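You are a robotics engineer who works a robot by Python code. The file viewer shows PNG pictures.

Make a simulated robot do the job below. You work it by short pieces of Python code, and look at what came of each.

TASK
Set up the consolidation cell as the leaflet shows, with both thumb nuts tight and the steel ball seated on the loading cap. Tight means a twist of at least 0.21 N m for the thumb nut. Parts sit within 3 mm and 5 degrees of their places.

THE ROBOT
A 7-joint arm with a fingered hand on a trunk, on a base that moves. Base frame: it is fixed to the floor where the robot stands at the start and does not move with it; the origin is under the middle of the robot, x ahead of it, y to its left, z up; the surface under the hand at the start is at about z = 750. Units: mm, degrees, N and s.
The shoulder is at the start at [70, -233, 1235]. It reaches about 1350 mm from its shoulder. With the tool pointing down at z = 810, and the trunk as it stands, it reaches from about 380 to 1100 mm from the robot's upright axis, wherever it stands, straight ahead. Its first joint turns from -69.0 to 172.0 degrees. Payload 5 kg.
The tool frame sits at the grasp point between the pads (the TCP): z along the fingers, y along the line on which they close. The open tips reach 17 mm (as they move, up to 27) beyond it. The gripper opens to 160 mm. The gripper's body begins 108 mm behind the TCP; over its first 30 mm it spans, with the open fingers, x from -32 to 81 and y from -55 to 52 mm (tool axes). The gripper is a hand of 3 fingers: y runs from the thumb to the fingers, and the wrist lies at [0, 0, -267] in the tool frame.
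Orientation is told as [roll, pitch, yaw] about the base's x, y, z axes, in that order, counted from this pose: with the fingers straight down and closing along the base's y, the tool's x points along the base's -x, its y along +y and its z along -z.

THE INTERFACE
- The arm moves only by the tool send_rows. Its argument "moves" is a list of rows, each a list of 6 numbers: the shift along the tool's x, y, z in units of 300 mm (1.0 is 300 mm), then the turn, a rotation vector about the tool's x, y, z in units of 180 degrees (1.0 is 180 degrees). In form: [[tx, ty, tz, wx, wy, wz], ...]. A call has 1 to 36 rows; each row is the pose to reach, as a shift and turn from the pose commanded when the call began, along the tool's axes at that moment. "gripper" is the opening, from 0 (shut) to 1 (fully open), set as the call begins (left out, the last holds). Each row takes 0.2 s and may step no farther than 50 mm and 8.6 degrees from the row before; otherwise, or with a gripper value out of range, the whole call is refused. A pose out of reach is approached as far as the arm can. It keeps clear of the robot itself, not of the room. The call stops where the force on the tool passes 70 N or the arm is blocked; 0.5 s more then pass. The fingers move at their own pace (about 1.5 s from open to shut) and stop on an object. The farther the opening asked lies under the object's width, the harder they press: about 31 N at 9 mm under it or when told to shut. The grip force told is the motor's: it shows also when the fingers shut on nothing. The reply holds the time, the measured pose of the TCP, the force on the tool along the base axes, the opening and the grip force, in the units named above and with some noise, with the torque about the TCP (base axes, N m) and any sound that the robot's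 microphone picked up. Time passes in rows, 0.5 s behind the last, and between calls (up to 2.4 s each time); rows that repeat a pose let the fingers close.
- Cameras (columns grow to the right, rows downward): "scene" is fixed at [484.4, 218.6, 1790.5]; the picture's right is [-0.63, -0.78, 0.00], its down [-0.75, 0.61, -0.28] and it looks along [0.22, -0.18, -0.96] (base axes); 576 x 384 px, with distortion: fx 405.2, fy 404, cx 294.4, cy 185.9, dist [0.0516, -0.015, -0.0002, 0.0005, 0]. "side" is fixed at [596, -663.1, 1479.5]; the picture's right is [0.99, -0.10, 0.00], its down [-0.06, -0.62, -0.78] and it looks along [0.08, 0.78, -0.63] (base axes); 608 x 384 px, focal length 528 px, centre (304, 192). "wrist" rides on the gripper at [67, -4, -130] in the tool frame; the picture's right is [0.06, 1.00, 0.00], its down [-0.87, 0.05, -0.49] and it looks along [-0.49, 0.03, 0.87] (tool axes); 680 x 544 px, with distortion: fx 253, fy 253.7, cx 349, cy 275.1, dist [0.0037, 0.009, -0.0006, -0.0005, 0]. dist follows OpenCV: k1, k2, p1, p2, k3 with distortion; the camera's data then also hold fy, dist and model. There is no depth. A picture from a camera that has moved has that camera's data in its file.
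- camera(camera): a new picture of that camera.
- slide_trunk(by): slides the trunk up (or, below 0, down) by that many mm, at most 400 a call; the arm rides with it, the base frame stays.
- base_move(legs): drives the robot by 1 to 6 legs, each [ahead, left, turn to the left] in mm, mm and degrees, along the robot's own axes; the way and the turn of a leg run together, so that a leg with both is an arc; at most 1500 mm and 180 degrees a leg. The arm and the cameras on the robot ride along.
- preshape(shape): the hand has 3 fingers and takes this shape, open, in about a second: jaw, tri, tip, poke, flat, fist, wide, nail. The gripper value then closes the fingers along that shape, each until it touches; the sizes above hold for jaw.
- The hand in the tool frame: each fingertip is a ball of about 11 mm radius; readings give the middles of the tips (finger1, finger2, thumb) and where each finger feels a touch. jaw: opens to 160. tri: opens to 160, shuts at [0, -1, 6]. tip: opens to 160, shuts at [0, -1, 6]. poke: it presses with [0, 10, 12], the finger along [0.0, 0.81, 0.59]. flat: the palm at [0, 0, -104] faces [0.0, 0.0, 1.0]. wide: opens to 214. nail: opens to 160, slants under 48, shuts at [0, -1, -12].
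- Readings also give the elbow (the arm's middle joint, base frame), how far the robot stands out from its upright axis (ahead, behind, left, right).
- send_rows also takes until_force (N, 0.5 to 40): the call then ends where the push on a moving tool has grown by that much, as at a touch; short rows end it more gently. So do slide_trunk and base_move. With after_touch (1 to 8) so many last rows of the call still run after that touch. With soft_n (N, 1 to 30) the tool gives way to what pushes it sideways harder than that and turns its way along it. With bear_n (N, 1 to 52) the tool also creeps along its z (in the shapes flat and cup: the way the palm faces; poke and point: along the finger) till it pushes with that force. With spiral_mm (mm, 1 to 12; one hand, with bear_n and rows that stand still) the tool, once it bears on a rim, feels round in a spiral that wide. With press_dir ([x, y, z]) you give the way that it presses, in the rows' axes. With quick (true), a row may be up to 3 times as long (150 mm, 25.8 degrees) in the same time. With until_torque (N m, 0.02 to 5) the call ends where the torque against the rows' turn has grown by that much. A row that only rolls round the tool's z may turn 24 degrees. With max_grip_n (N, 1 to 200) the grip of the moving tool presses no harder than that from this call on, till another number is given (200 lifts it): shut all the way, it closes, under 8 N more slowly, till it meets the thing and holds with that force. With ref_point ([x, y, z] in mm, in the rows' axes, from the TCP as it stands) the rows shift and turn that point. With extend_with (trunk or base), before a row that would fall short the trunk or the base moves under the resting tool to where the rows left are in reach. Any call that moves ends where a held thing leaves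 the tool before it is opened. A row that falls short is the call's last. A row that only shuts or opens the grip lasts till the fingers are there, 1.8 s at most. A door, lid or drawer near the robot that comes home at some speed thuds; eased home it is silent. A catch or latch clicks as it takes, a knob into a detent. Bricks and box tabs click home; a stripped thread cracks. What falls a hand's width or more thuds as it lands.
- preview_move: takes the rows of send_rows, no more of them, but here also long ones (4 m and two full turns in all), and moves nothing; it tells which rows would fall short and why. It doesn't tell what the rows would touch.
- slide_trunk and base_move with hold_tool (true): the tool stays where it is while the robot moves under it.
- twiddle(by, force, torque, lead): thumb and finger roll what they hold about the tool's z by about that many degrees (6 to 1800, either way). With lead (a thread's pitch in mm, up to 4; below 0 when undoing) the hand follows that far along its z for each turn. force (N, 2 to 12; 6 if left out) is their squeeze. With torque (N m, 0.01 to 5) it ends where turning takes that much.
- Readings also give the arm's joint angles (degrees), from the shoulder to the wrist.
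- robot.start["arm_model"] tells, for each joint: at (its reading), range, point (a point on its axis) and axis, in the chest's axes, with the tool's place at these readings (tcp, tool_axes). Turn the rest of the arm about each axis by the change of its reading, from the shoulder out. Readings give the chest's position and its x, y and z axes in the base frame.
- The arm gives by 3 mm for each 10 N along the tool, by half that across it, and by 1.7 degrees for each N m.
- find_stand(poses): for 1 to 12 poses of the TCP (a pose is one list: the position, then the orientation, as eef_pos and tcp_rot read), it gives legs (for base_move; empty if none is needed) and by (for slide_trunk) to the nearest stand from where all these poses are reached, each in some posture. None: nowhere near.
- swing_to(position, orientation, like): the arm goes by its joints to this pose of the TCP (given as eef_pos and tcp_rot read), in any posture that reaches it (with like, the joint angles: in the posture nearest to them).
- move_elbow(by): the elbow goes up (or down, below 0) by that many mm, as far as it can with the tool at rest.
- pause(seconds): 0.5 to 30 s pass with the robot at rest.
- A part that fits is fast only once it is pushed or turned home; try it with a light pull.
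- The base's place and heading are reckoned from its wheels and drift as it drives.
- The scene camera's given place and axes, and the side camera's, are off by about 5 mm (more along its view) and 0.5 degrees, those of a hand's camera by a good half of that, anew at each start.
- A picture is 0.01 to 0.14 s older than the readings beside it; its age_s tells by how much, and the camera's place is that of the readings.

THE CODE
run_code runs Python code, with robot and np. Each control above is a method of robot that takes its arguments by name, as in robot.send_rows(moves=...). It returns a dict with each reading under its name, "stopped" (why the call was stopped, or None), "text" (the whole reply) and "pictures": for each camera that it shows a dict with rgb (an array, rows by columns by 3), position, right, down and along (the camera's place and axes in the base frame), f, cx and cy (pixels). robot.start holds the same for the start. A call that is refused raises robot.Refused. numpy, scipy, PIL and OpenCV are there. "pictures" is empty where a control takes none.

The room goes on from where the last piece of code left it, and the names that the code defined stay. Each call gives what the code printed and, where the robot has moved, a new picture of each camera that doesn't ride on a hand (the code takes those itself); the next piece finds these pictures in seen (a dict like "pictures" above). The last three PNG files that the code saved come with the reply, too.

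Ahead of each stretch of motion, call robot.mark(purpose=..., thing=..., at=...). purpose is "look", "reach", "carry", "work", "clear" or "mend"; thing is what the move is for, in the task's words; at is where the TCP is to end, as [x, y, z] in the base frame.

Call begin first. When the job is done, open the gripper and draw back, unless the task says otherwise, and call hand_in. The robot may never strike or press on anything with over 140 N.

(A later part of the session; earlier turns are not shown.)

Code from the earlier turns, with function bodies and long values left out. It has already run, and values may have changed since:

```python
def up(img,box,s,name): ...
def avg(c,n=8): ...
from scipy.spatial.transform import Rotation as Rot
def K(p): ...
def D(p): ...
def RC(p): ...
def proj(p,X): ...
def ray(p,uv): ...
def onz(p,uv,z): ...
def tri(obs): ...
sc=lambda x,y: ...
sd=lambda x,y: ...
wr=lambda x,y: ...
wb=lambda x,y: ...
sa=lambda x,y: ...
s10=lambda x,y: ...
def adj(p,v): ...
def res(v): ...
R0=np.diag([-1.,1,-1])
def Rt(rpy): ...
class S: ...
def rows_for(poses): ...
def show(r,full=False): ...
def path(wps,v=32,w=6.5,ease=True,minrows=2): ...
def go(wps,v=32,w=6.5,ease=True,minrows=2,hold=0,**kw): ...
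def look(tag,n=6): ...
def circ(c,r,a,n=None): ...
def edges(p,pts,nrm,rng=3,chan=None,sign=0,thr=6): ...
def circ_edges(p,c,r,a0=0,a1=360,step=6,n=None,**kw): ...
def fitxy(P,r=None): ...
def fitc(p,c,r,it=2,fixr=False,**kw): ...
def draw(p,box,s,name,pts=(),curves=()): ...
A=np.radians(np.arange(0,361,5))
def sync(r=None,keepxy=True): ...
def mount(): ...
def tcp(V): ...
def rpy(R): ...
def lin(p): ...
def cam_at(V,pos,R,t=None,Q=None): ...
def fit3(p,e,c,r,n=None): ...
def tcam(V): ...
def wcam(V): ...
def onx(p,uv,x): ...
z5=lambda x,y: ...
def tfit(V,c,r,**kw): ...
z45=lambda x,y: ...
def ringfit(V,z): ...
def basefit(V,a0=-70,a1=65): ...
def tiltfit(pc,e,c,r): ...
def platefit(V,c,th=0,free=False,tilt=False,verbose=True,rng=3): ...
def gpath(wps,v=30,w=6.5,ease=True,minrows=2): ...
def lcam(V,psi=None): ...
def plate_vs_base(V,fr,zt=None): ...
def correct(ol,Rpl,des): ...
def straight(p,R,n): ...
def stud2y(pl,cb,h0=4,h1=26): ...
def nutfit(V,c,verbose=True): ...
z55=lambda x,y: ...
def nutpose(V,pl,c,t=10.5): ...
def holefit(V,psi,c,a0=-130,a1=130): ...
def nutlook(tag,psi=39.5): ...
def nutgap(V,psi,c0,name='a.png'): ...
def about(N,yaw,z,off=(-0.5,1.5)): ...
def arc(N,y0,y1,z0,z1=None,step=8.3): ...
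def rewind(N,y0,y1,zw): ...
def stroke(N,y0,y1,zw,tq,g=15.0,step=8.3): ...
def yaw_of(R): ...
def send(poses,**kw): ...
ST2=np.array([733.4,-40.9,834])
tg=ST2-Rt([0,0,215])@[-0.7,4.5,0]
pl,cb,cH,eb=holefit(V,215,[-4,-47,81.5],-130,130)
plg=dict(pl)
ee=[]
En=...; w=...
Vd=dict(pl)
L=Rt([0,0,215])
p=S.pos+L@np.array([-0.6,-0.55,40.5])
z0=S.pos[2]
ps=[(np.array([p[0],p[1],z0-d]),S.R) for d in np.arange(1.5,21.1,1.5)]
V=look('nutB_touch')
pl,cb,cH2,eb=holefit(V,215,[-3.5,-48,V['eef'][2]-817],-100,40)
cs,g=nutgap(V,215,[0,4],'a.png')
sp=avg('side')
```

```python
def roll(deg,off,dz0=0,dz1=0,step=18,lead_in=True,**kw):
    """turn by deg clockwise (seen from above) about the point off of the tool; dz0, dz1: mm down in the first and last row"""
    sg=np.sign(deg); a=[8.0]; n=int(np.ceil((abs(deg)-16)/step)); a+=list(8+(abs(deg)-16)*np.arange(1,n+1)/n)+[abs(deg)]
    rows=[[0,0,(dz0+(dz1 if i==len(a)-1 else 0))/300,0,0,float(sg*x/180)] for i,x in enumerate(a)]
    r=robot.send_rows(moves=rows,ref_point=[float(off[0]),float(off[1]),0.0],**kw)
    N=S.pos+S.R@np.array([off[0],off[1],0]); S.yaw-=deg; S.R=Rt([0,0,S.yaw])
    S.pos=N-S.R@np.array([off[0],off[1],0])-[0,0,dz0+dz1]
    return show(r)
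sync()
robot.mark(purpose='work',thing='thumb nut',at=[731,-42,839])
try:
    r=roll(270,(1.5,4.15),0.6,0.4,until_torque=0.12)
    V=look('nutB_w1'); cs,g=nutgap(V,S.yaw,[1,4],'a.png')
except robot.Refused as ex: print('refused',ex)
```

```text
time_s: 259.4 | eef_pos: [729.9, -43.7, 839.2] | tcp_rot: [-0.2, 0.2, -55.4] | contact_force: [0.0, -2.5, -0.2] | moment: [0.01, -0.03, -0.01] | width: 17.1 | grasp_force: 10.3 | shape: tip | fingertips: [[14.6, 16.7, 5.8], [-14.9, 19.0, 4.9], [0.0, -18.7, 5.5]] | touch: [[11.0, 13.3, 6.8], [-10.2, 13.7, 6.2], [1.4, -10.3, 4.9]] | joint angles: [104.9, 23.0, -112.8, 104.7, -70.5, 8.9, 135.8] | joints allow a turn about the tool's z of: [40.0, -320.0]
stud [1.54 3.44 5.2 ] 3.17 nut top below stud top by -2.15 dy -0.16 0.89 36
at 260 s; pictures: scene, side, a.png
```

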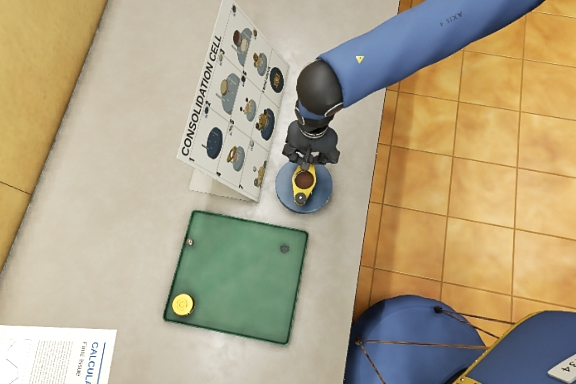

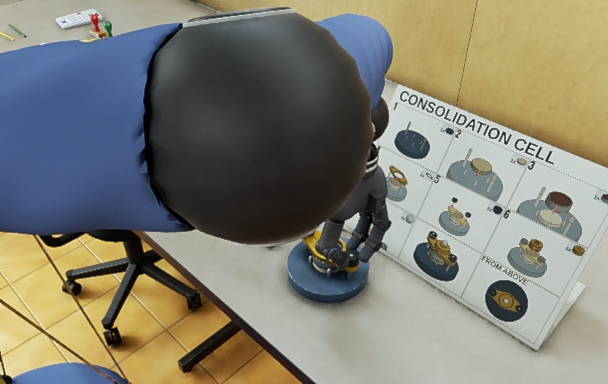

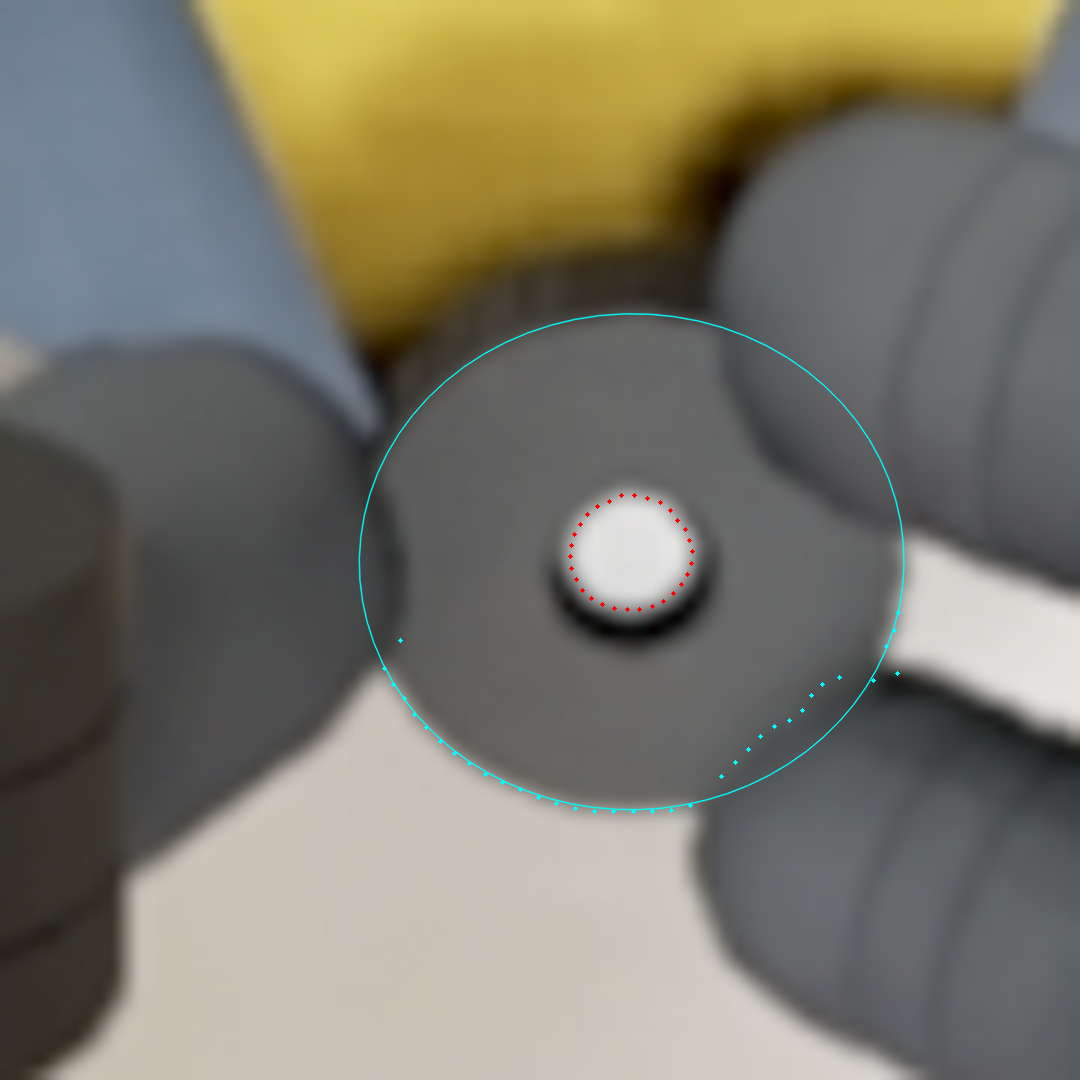

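```python
def roll(deg,off,dz0=0,dz1=0,step=18,sh=(0,0),**kw):
    sg=np.sign(deg); a=[8.0]; n=int(np.ceil((abs(deg)-16)/step)); a+=list(8+(abs(deg)-16)*np.arange(1,n+1)/n)+[abs(deg)]
    rows=[[float(sh[0]/300),float(sh[1]/300),float((dz0+(dz1 if i==len(a)-1 else 0))/300),0,0,float(sg*x/180)] for i,x in enumerate(a)]
    r=robot.send_rows(moves=rows,ref_point=[float(off[0]),float(off[1]),0.0],**kw)
    N=S.pos+S.R@np.array([off[0]+sh[0],off[1]+sh[1],0]); S.yaw-=deg; S.R=Rt([0,0,S.yaw])
    S.pos=N-S.R@np.array([off[0],off[1],0])-[0,0,dz0+dz1]
    return show(r)
OFF=(-0.2,2.6)
def openfirst(g=28):
    return send([(S.pos+[0,0,1.0],S.R)],gripper=g/160)
sh=np.array([1.5,3.6])-OFF
for k,dz in enumerate((0.7,0.5,0.4,0.2)):
    openfirst()
    roll(-270,OFF,-1.2,2.2+dz,step=22,sh=sh); sh=(0,0)
    if k==0:
        V=look('nutB_r1'); cs,g=nutgap(V,S.yaw,OFF,'b.png')
    send([(S.pos,S.R)],gripper=14.5/160)
    r=roll(270,OFF,0,0,until_torque=0.12)
    V=look('nutB_w%d'%(k+2)); cs,g=nutgap(V,S.yaw,OFF,'a.png'); holefit(V,S.yaw,[52,7,20],0,360)
    if r['stopped']: break
up(V['rgb'],(150,0,550,420),3,'c.png')
```

```text
time_s: 260.3 | eef_pos: [731.5, -41.7, 840.9] | tcp_rot: [-0.3, 0.1, -55.1] | contact_force: [-0.6, 1.1, -0.1] | moment: [0.02, 0.0, -0.01] | width: 22.8 | grasp_force: 0.0 | shape: tip | fingertips: [[15.6, 19.6, 5.7], [-15.1, 22.5, 6.2], [-0.8, -22.6, 4.4]] | joint angles: [104.9, 23.0, -112.7, 104.5, -70.5, 9.1, 135.5] | joints allow a turn about the tool's z of: [40.0, -320.0]
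time_s: 263.9 | eef_pos: [729.1, -37.1, 839.2] | tcp_rot: [0.2, 0.0, -144.9] | contact_force: [-0.1, 0.4, 0.2] | moment: [-0.02, 0.01, 0.03] | width: 26.6 | grasp_force: 0.1 | shape: tip | fingertips: [[15.0, 23.8, 7.6], [-14.8, 24.7, 6.5], [-0.4, -26.5, 4.6]] | joint angles: [123.1, 9.4, -142.0, 107.2, -38.7, 19.3, -123.7] | joints allow a turn about the tool's z of: [310.0, -50.0]
stud [0.19 3.16 5.2 ] 3.01 nut top below stud top by -3.01 dy 0.01 0.21 37
time_s: 265.0 | eef_pos: [730.9, -36.4, 837.9] | tcp_rot: [0.1, 0.0, -145.0] | contact_force: [0.6, -0.4, -0.4] | mean force: [0.39, -0.38, 0.03] | moment: [-0.06, -0.04, -0.01] | width: 17.8 | grasp_force: 12.9 | shape: tip | fingertips: [[15.1, 18.7, 6.3], [-15.2, 20.2, 5.6], [0.3, -20.5, 3.7]] | touch: [[8.7, 13.0, 6.6], [-8.8, 14.8, 5.9], [-0.8, -10.0, 4.0]] | joint angles: [123.0, 9.4, -142.0, 107.1, -38.7, 19.3, -123.7] | joints allow a turn about the tool's z of: [310.0, -50.0]
time_s: 269.1 | eef_pos: [730.4, -42.3, 838.4] | tcp_rot: [-0.2, 0.0, -55.1] | contact_force: [0.2, -2.1, -0.8] | moment: [-0.02, -0.06, 0.03] | width: 17.4 | grasp_force: 6.7 | shape: tip | fingertips: [[13.8, 17.2, 6.1], [-15.2, 20.2, 5.6], [-0.2, -20.3, 5.0]] | touch: [[8.2, 13.3, 5.5], [-10.1, 12.5, 6.9], [-1.2, -10.9, 5.3]] | joint angles: [104.6, 22.7, -113.1, 104.6, -70.2, 8.5, 135.8] | joints allow a turn about the tool's z of: [40.0, -320.0]
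stud [-0.78  2.62  4.4 ] 3.18 nut top below stud top by -1.64 dy -0.07 0.58 37
big hole [51.61 -1.03 20.  ] 25.46 [51.58 -1.03 20.24] 0.05 120
time_s: 270.6 | eef_pos: [730.7, -39.0, 840.2] | tcp_rot: [-0.2, 0.1, -54.9] | contact_force: [-0.4, 0.4, -0.3] | moment: [0.0, -0.03, 0.01] | width: 20.2 | grasp_force: 0.0 | shape: tip | fingertips: [[14.9, 19.6, 6.6], [-14.9, 21.5, 7.5], [-0.3, -22.9, 5.4]] | touch: [-, -, [-2.1, -12.6, 5.1]] | joint angles: [104.7, 22.6, -113.1, 104.5, -70.2, 8.7, 135.5] | joints allow a turn about the tool's z of: [40.0, -320.0]
time_s: 274.2 | eef_pos: [730.9, -37.4, 837.4] | tcp_rot: [-0.1, -0.1, -145.1] | contact_force: [-0.2, 0.4, 0.3] | moment: [-0.03, 0.0, -0.02] | width: 26.8 | grasp_force: 0.0 | shape: tip | fingertips: [[15.1, 24.2, 6.1], [-15.1, 25.1, 6.9], [-0.3, -25.8, 5.4]] | joint angles: [123.3, 9.2, -142.5, 107.1, -38.0, 19.6, -123.6] | joints allow a turn about the tool's z of: [310.0, -50.0]
time_s: 275.2 | eef_pos: [732.4, -37.3, 837.8] | tcp_rot: [-0.1, -0.1, -145.2] | contact_force: [-0.3, 0.1, -0.1] | mean force: [0.07, 0.21, 0.05] | moment: [-0.01, 0.01, -0.01] | width: 18.7 | grasp_force: 16.1 | shape: tip | fingertips: [[14.8, 19.2, 5.2], [-14.6, 18.8, 5.9], [-0.1, -20.6, 5.0]] | touch: [[9.1, 14.8, 3.9], [-10.2, 13.0, 5.4], [-2.2, -11.2, 3.6]] | joint angles: [123.3, 9.2, -142.5, 107.1, -38.0, 19.6, -123.4] | joints allow a turn about the tool's z of: [310.0, -50.0]
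time_s: 279.5 | eef_pos: [730.8, -41.4, 838.0] | tcp_rot: [0.0, 0.0, -55.0] | contact_force: [-2.3, -3.3, -0.4] | moment: [0.01, 0.03, 0.04] | width: 18.1 | grasp_force: 12.1 | shape: tip | fingertips: [[14.8, 19.2, 5.2], [-14.6, 18.8, 5.9], [0.0, -19.9, 4.8]] | touch: [[7.9, 13.8, 5.0], [-10.0, 11.6, 6.3], [-1.1, -10.9, 5.4]] | joint angles: [104.5, 22.8, -113.0, 104.6, -70.1, 8.2, 135.7] | joints allow a turn about the tool's z of: [40.0, -320.0]
stud [-0.44  2.44  4.  ] 3.15 nut top below stud top by -0.6 dy -0.22 0.77 37
big hole [51.97 -1.47 20.  ] 25.54 [52.   -1.48 19.75] 0.06 64
time_s: 280.2 | eef_pos: [731.0, -39.8, 839.4] | tcp_rot: [0.0, -0.1, -55.0] | contact_force: [0.3, 1.1, -0.1] | moment: [0.02, 0.0, -0.01] | width: 24.1 | grasp_force: 0.0 | shape: tip | fingertips: [[14.8, 21.2, 5.9], [-15.4, 21.9, 6.6], [0.9, -23.8, 5.0]] | joint angles: [104.5, 22.7, -112.9, 104.5, -70.3, 8.4, 135.7] | joints allow a turn about the tool's z of: [40.0, -320.0]
time_s: 283.7 | eef_pos: [732.3, -37.0, 837.9] | tcp_rot: [-0.1, -0.2, -144.8] | contact_force: [-0.4, 0.2, -0.4] | moment: [-0.04, 0.01, -0.03] | width: 27.3 | grasp_force: 0.1 | shape: tip | fingertips: [[14.6, 24.1, 5.7], [-15.4, 24.4, 6.6], [-0.1, -25.7, 4.6]] | joint angles: [123.5, 8.7, -143.1, 107.0, -37.3, 19.9, -123.5] | joints allow a turn about the tool's z of: [310.0, -50.0]
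time_s: 284.8 | eef_pos: [732.2, -36.6, 837.7] | tcp_rot: [-0.1, -0.2, -145.0] | contact_force: [-0.2, 1.0, -0.4] | mean force: [0.14, -0.29, 0.3] | moment: [0.02, 0.01, -0.01] | width: 19.0 | grasp_force: 11.6 | shape: tip | fingertips: [[14.8, 18.8, 5.2], [-14.6, 20.5, 6.1], [0.8, -19.6, 4.1]] | touch: [[8.9, 14.1, 5.6], [-10.2, 13.8, 5.9], [-1.0, -10.0, 3.9]] | joint angles: [123.4, 8.7, -143.1, 107.0, -37.3, 19.8, -123.3] | joints allow a turn about the tool's z of: [310.0, -50.0]
time_s: 288.7 | eef_pos: [730.8, -41.2, 837.7] | tcp_rot: [-0.1, 0.0, -55.2] | contact_force: [-3.7, -1.5, -0.5] | moment: [-0.01, 0.01, 0.02] | width: 18.0 | grasp_force: 11.2 | shape: tip | fingertips: [[14.1, 18.2, 6.2], [-15.3, 19.4, 6.3], [0.3, -19.9, 4.4]] | touch: [[8.4, 13.2, 5.5], [-9.4, 12.6, 6.1], [-1.0, -10.2, 4.8]] | joint angles: [104.9, 22.7, -113.5, 104.6, -69.7, 8.7, 135.8] | joints allow a turn about the tool's z of: [40.0, -320.0]
stud [-0.64  2.33  3.7 ] 3.15 nut top below stud top by -0.01 dy 0.08 0.72 32
big hole [51.98  6.59 20.  ] 26.61 [52.61  6.18 13.34] 0.53 18
time_s: 292.5 | eef_pos: [731.7, -40.1, 838.6] | tcp_rot: [0.0, 0.0, -55.2] | contact_force: [0.7, 0.2, -0.3] | moment: [0.01, -0.01, 0.01] | width: 22.8 | grasp_force: 0.1 | shape: tip | fingertips: [[15.5, 20.3, 5.2], [-15.2, 21.8, 6.6], [0.5, -23.9, 5.3]] | joint angles: [105.0, 22.7, -113.4, 104.5, -69.7, 8.9, 135.7] | joints allow a turn about the tool's z of: [40.0, -320.0]
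time_s: 296.0 | eef_pos: [731.8, -38.8, 836.7] | tcp_rot: [0.1, 0.0, -144.9] | contact_force: [0.3, 0.7, 0.9] | moment: [-0.04, -0.02, 0.02] | width: 26.6 | grasp_force: 0.0 | shape: tip | fingertips: [[15.1, 24.5, 5.7], [-14.0, 23.7, 5.6], [0.1, -26.0, 4.9]] | joint angles: [123.5, 8.6, -143.2, 107.2, -37.2, 19.4, -123.3] | joints allow a turn about the tool's z of: [310.0, -50.0]
time_s: 297.0 | eef_pos: [731.3, -37.1, 836.0] | tcp_rot: [0.1, 0.0, -145.0] | contact_force: [0.3, 0.8, 0.0] | mean force: [-0.15, 0.48, 0.35] | moment: [-0.02, -0.05, 0.0] | width: 19.3 | grasp_force: 16.8 | shape: tip | fingertips: [[14.8, 19.3, 5.7], [-14.3, 19.0, 6.2], [0.5, -19.1, 4.2]] | touch: [[8.7, 14.0, 5.5], [-11.1, 12.9, 5.7], [-0.9, -10.0, 3.9]] | joint angles: [123.4, 8.7, -143.2, 107.2, -37.2, 19.4, -123.2] | joints allow a turn about the tool's z of: [310.0, -50.0]
time_s: 301.0 | eef_pos: [730.6, -41.4, 837.0] | tcp_rot: [-0.2, -0.1, -55.2] | contact_force: [-2.5, -4.0, 0.7] | moment: [0.0, 0.03, 0.03] | width: 18.7 | grasp_force: 14.4 | shape: tip | fingertips: [[14.1, 18.3, 4.6], [-14.3, 19.0, 6.2], [0.8, -19.8, 4.3]] | touch: [[8.4, 12.9, 5.4], [-11.3, 11.8, 6.1], [-1.5, -11.5, 4.1]] | joint angles: [105.0, 22.4, -113.7, 104.6, -69.7, 8.8, 135.9] | joints allow a turn about the tool's z of: [40.0, -320.0]
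stud [-0.63  2.25  3.  ] 3.1 nut top below stud top by 0.83 dy 0.12 0.62 31
big hole [51.93 -1.16 20.  ] 25.47 [52.   -1.33 19.7 ] 0.42 55
at 301 s; pictures: scene, side, b.png, a.png, c.png
```

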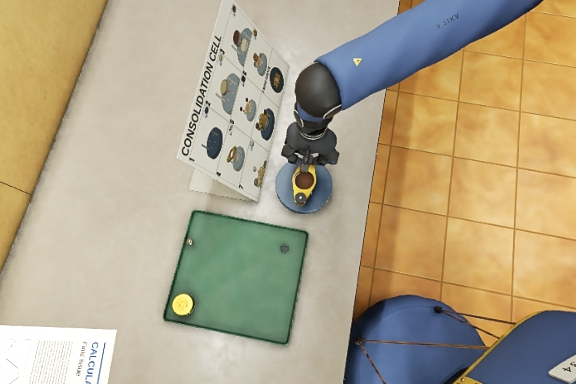

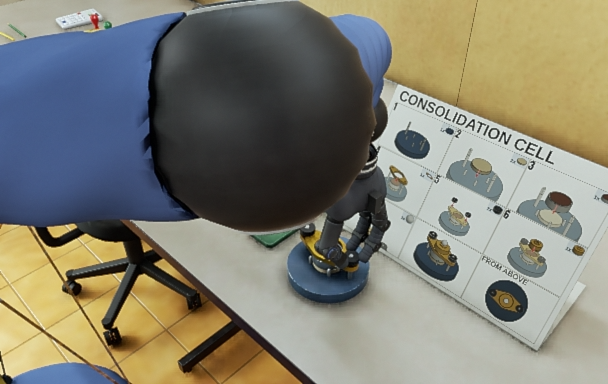

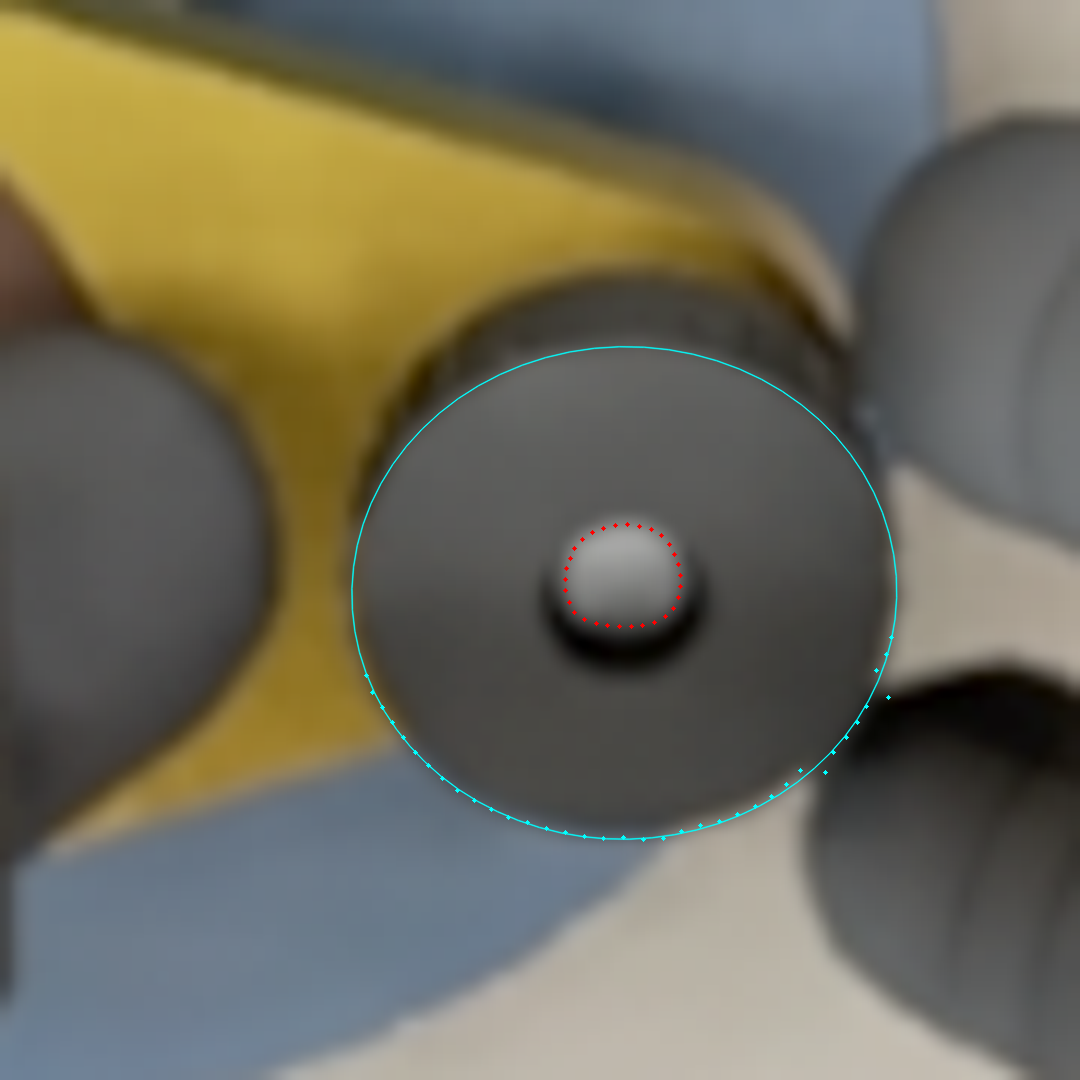

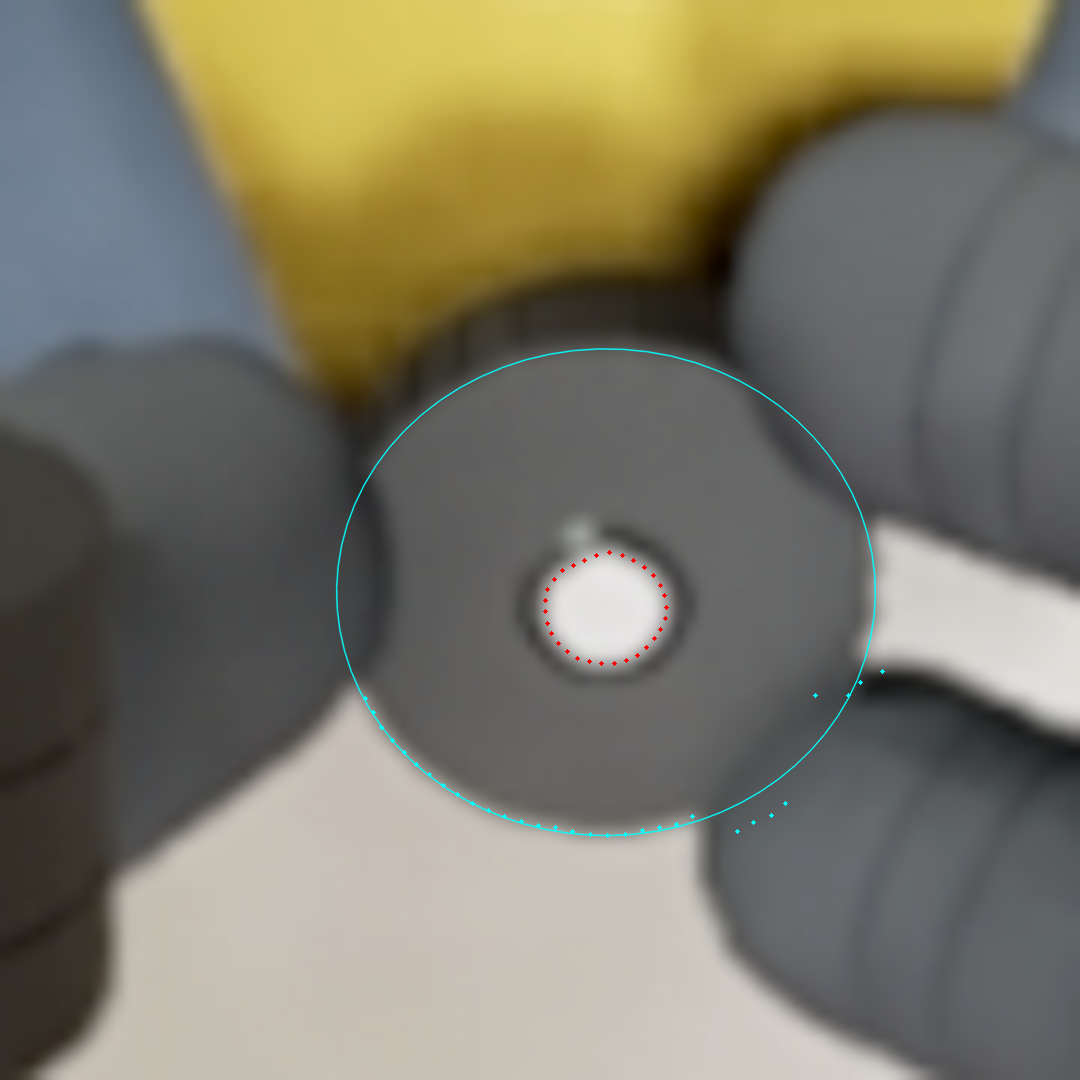

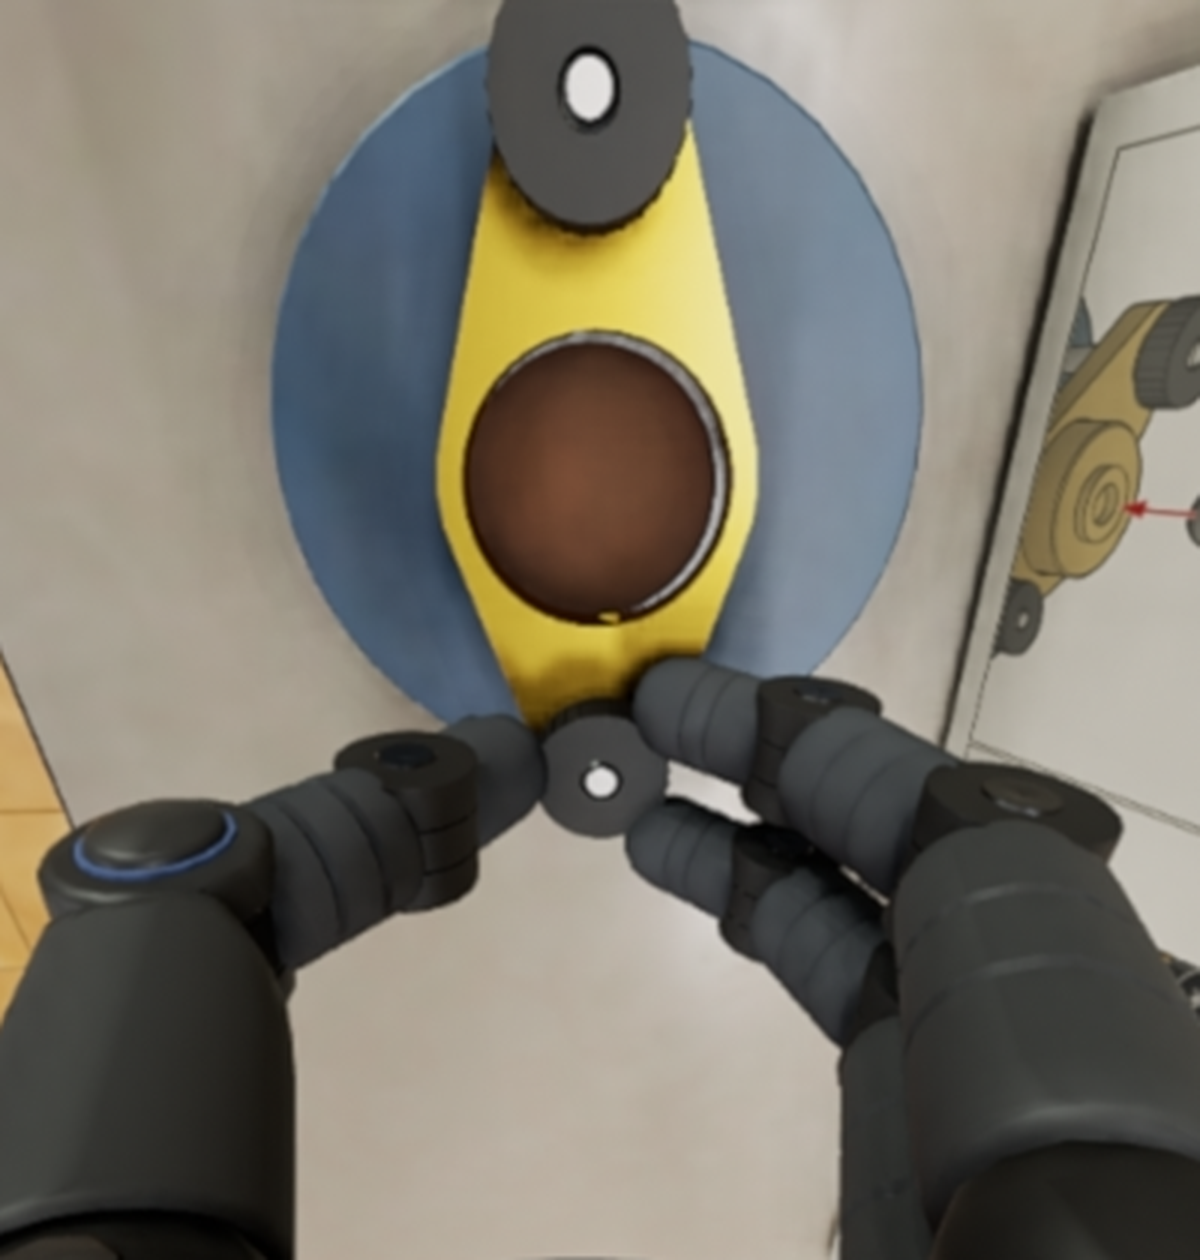

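```python
send([(S.pos+[0,0,1.0],S.R)]*2,gripper=28/160)
roll(-270,OFF,-1.2,2.35,step=22)
V=look('nutB_r5'); cs,g=nutgap(V,S.yaw,OFF,'b.png')
send([(S.pos,S.R)]*2,gripper=11/160)
y0=S.yaw; N2=S.pos+S.R@np.array([*OFF,0])
r=roll(280,OFF,0,0,step=8.2,until_torque=0.1)
def resync_turn(N,r,y_hint):
    y=r['tcp_rot'][2]; y=y_hint+(y-y_hint+180)%360-180
    S.yaw=y; S.R=Rt([0,0,y]); z=S.pos[2]; S.pos=N-S.R@np.array([*OFF,0]); S.pos[2]=z
if r['stopped']: resync_turn(N2,r,80)
V=look('nutB_w6'); cs,g=nutgap(V,S.yaw,OFF,'a.png')
up(V['rgb'],(150,0,550,420),3,'c.png')
```

```text
time_s: 302.4 | eef_pos: [731.6, -40.0, 838.7] | tcp_rot: [-0.2, 0.0, -55.2] | contact_force: [0.1, 1.0, -0.2] | moment: [-0.01, 0.0, -0.02] | width: 25.6 | grasp_force: 0.1 | shape: tip | fingertips: [[14.9, 22.1, 6.2], [-15.1, 23.4, 6.5], [0.2, -23.9, 5.1]] | joint angles: [105.1, 22.5, -113.5, 104.5, -69.8, 8.9, 135.8] | joints allow a turn about the tool's z of: [40.0, -320.0]
time_s: 306.0 | eef_pos: [731.8, -36.4, 837.0] | tcp_rot: [0.1, 0.0, -144.9] | contact_force: [-0.2, -0.5, -0.9] | moment: [0.03, -0.02, 0.01] | width: 27.0 | grasp_force: 0.0 | shape: tip | fingertips: [[15.7, 24.8, 6.0], [-14.3, 24.1, 7.0], [-1.0, -26.3, 4.3]] | joint angles: [123.5, 8.4, -143.3, 107.2, -37.1, 19.5, -123.1] | joints allow a turn about the tool's z of: [310.0, -50.0]
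stud [-0.44  3.48  3.  ] 3.13 nut top below stud top by 0.95 dy -0.0 0.6 36
time_s: 307.1 | eef_pos: [730.9, -36.7, 836.2] | tcp_rot: [0.1, 0.0, -145.0] | contact_force: [0.9, 0.3, 0.1] | mean force: [0.44, -0.55, 0.19] | moment: [-0.06, -0.01, 0.06] | width: 18.6 | grasp_force: 17.5 | shape: tip | fingertips: [[14.4, 17.5, 5.9], [-14.7, 19.7, 6.3], [-0.6, -18.1, 3.4]] | touch: [[7.6, 14.2, 6.1], [-11.2, 12.2, 5.7], [-1.0, -10.1, 3.8]] | joint angles: [123.5, 8.4, -143.3, 107.2, -37.1, 19.4, -123.0] | joints allow a turn about the tool's z of: [310.0, -50.0]
time_s: 313.4 | eef_pos: [732.9, -43.9, 836.8] | tcp_rot: [-0.3, 0.1, 5.6] | contact_force: [-0.3, -0.4, -0.4] | moment: [0.0, 0.0, 0.04] | width: 17.0 | grasp_force: 19.3 | shape: tip | fingertips: [[15.5, 17.3, 6.0], [-15.3, 18.9, 5.7], [-0.6, -18.1, 3.4]] | touch: [[9.0, 13.2, 6.4], [-10.6, 13.3, 5.9], [-0.2, -9.2, 4.9]] | joint angles: [104.4, 22.8, -113.0, 104.2, -70.5, 8.5, 74.6] | joints allow a turn about the tool's z of: [100.0, -260.0] | stopped in row 27: the torque grew by the amount asked; the commanded pose is now the measured one
stud [-0.79  2.83  2.8 ] 3.1 nut top below stud top by 1.9 dy -0.05 0.22 33
at 313 s; pictures: scene, side, b.png, a.png, c.png
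```

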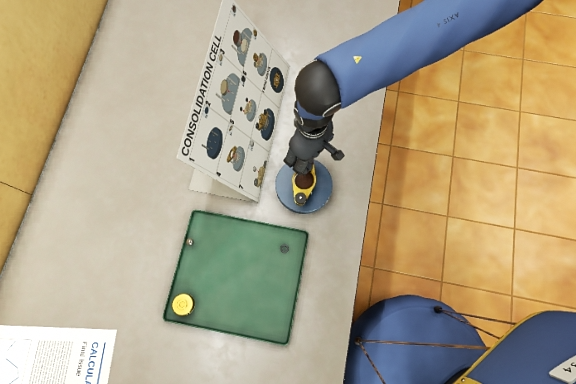

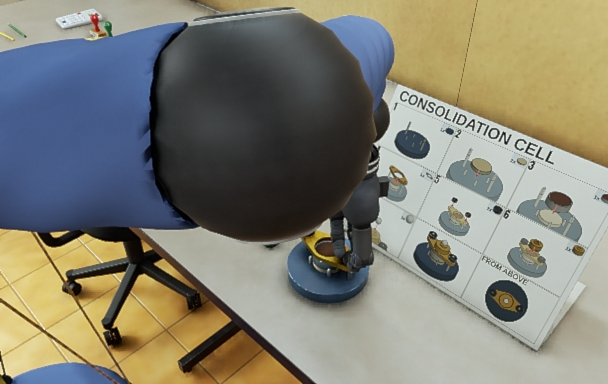

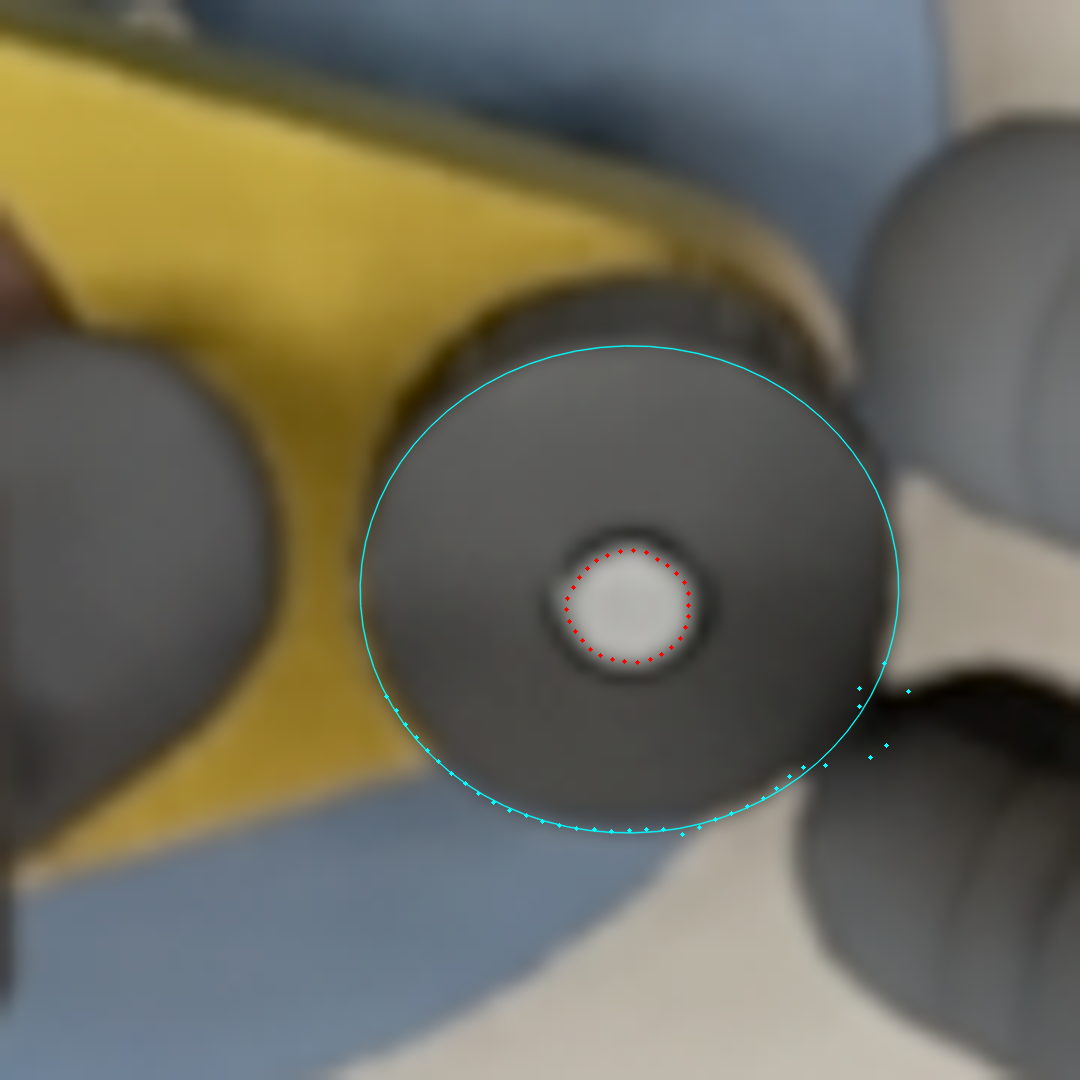

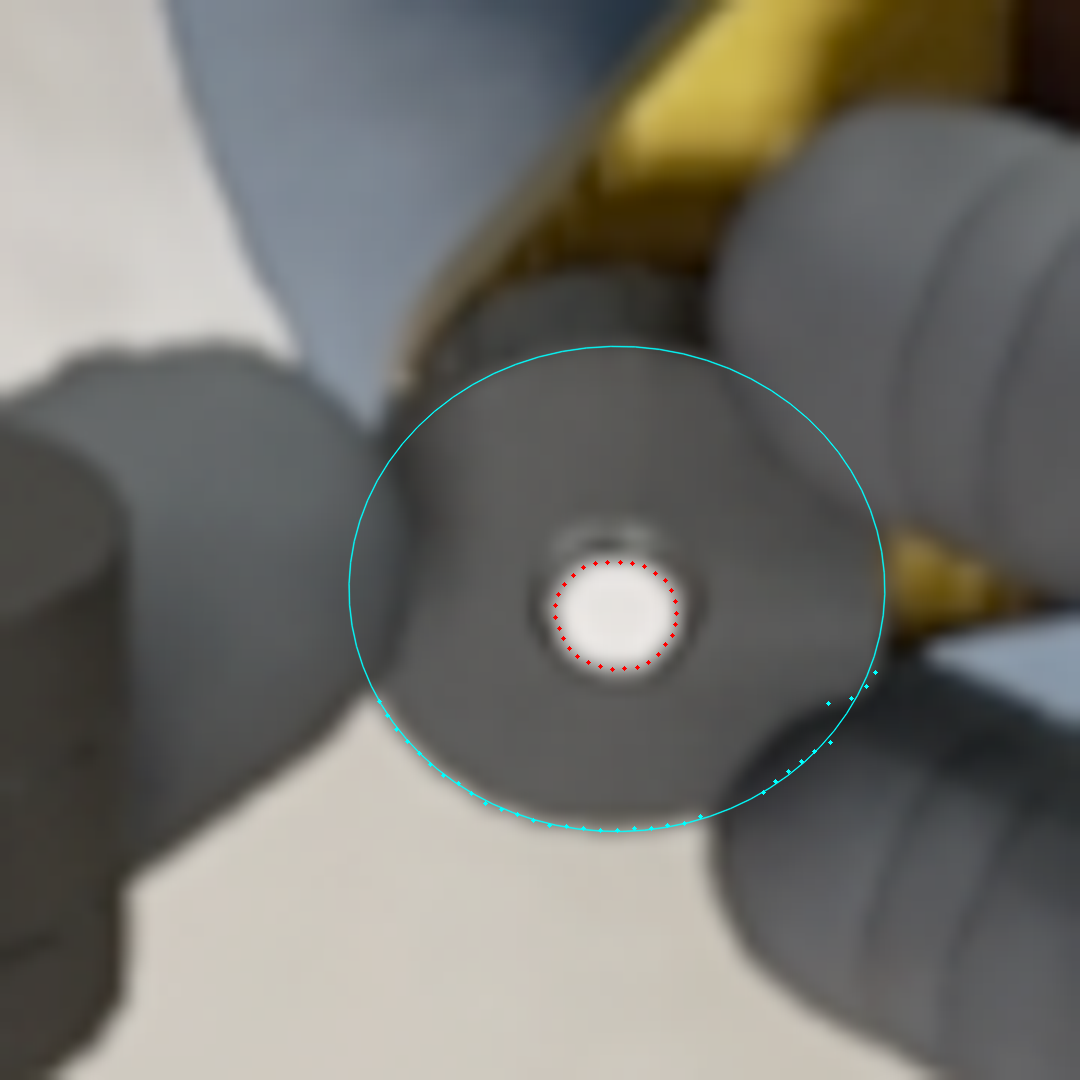

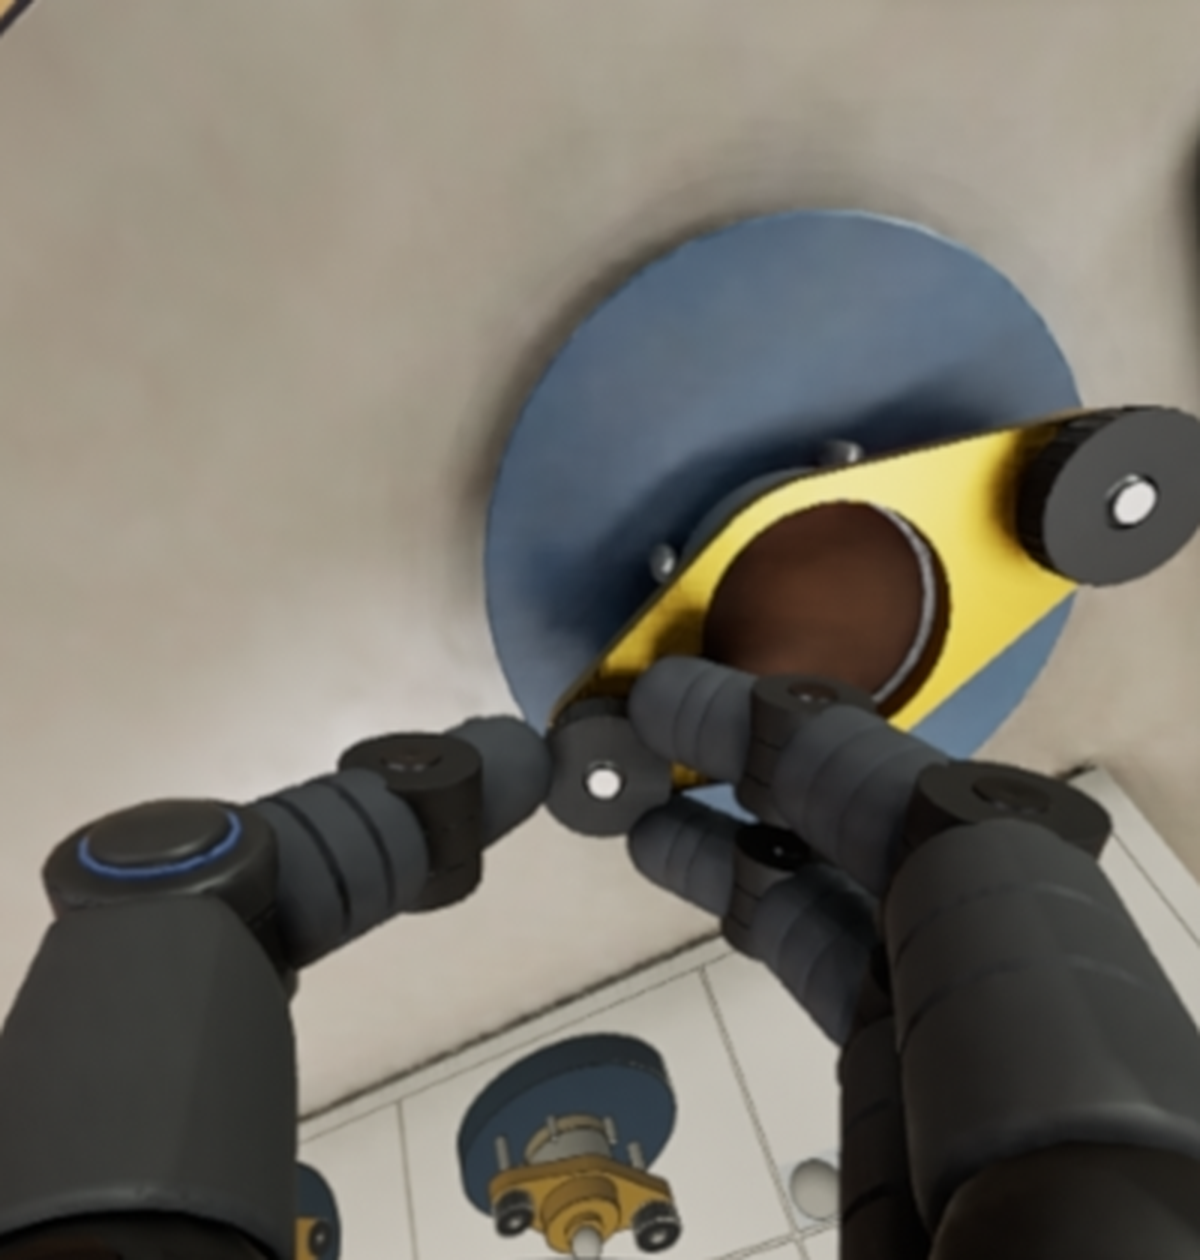

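```python
import inspect
V=look('B_seat')
from PIL import Image
Image.fromarray(np.clip(V['rgb'],0,255).astype(np.uint8)).resize((1360,1088),Image.LANCZOS).save('w.png')
sc=avg('scene',4); sd=avg('side',4)
print(proj(sc,np.array([[700,0,800.]])),proj(sd,np.array([[700,0,800.]])))
```

```text
[[307.52792314 178.9097051 ]] [[324.54390332 253.73154188]]
at 313 s; pictures: w.png
```

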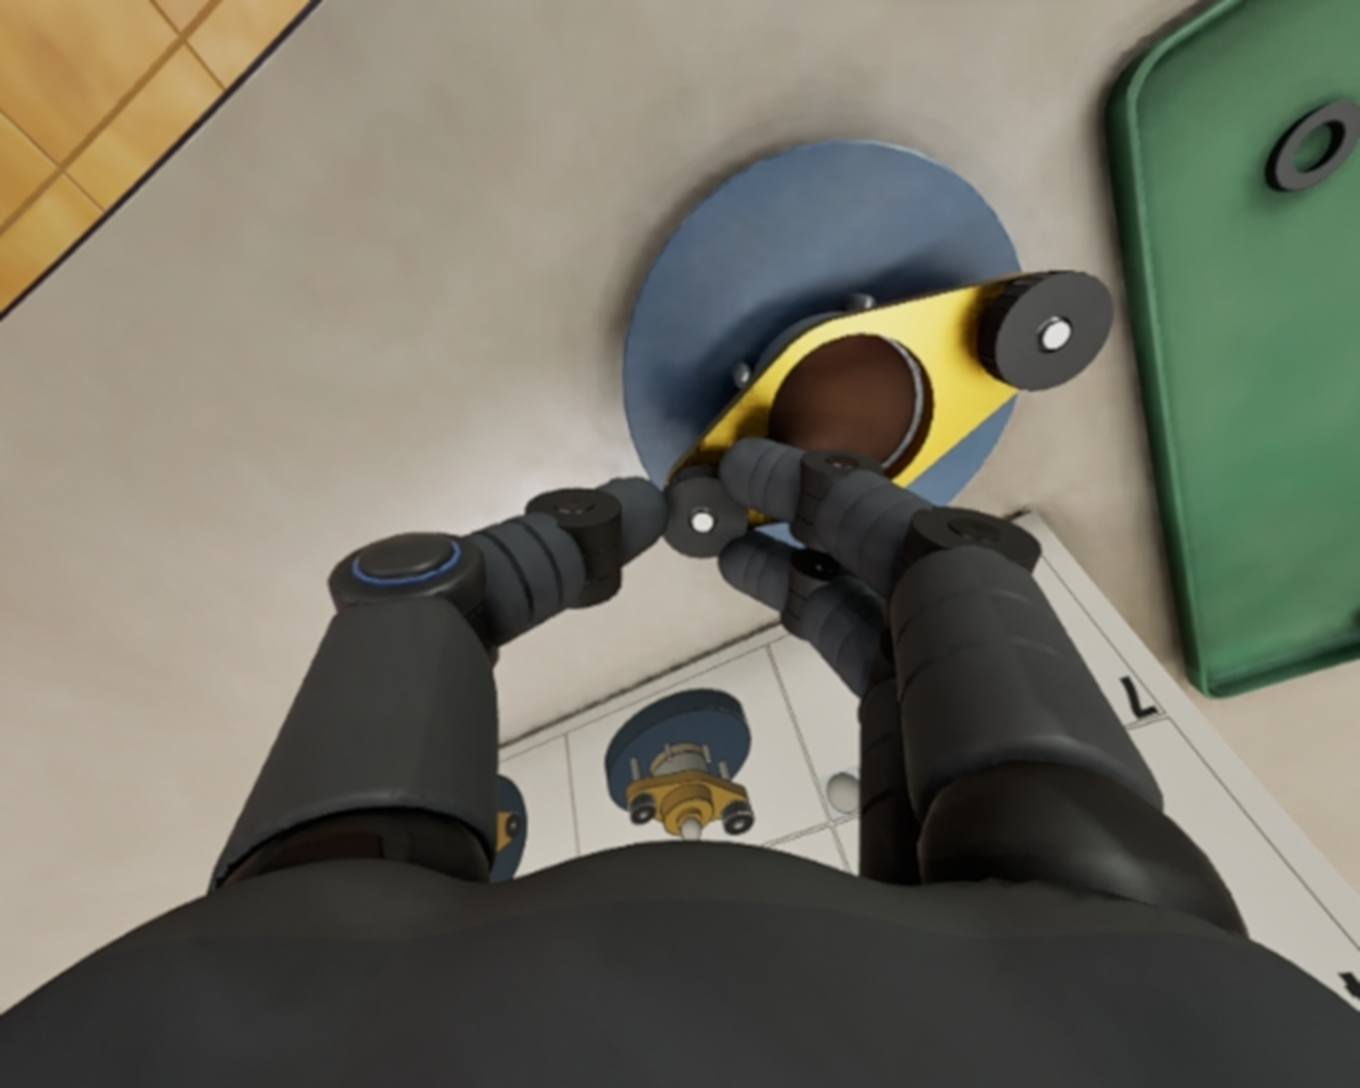

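```python
robot.mark(purpose='work',thing='thumb nut',at=[float(x) for x in S.pos])
def slow(deg,n,N,hold=0,**kw):
    y0=S.yaw
    rows=[[0,0,0,0,0,float(deg*(i+1)/n/180)] for i in range(n)]
    rows=[[0,0,0,0,0,0.0]]*hold+rows
    r=robot.send_rows(moves=rows,ref_point=[float(OFF[0]),float(OFF[1]),0.0],**kw)
    show(r)
    resync_turn(N,r,y0-deg/2)
    print('turned',y0-S.yaw)
    return r
r=slow(56,28,N2,gripper=6/160,until_torque=0.24)
V=look('B_t1')
Image.fromarray(np.clip(V['rgb'],0,255).astype(np.uint8)).resize((1360,1088),Image.LANCZOS).save('w.png')
```

```text
time_s: 317.0 | eef_pos: [731.8, -42.6, 835.3] | tcp_rot: [-0.4, 0.1, -10.8] | contact_force: [-1.3, -0.1, 1.1] | moment: [0.0, 0.01, 0.27] | width: 16.5 | grasp_force: 30.8 | shape: tip | fingertips: [[15.3, 16.3, 5.6], [-14.6, 20.1, 5.8], [-0.6, -18.1, 3.4]] | touch: [[8.7, 12.4, 6.9], [-10.7, 14.3, 6.0], [0.4, -9.6, 5.4]] | joint angles: [105.7, 22.3, -115.0, 104.6, -68.5, 9.3, 91.6] | joints allow a turn about the tool's z of: [80.0, -270.0] | stopped in row 10: the torque grew by the amount asked; the commanded pose is now the measured one
turned 16.400000000000006
at 317 s; pictures: scene, side, w.png
```

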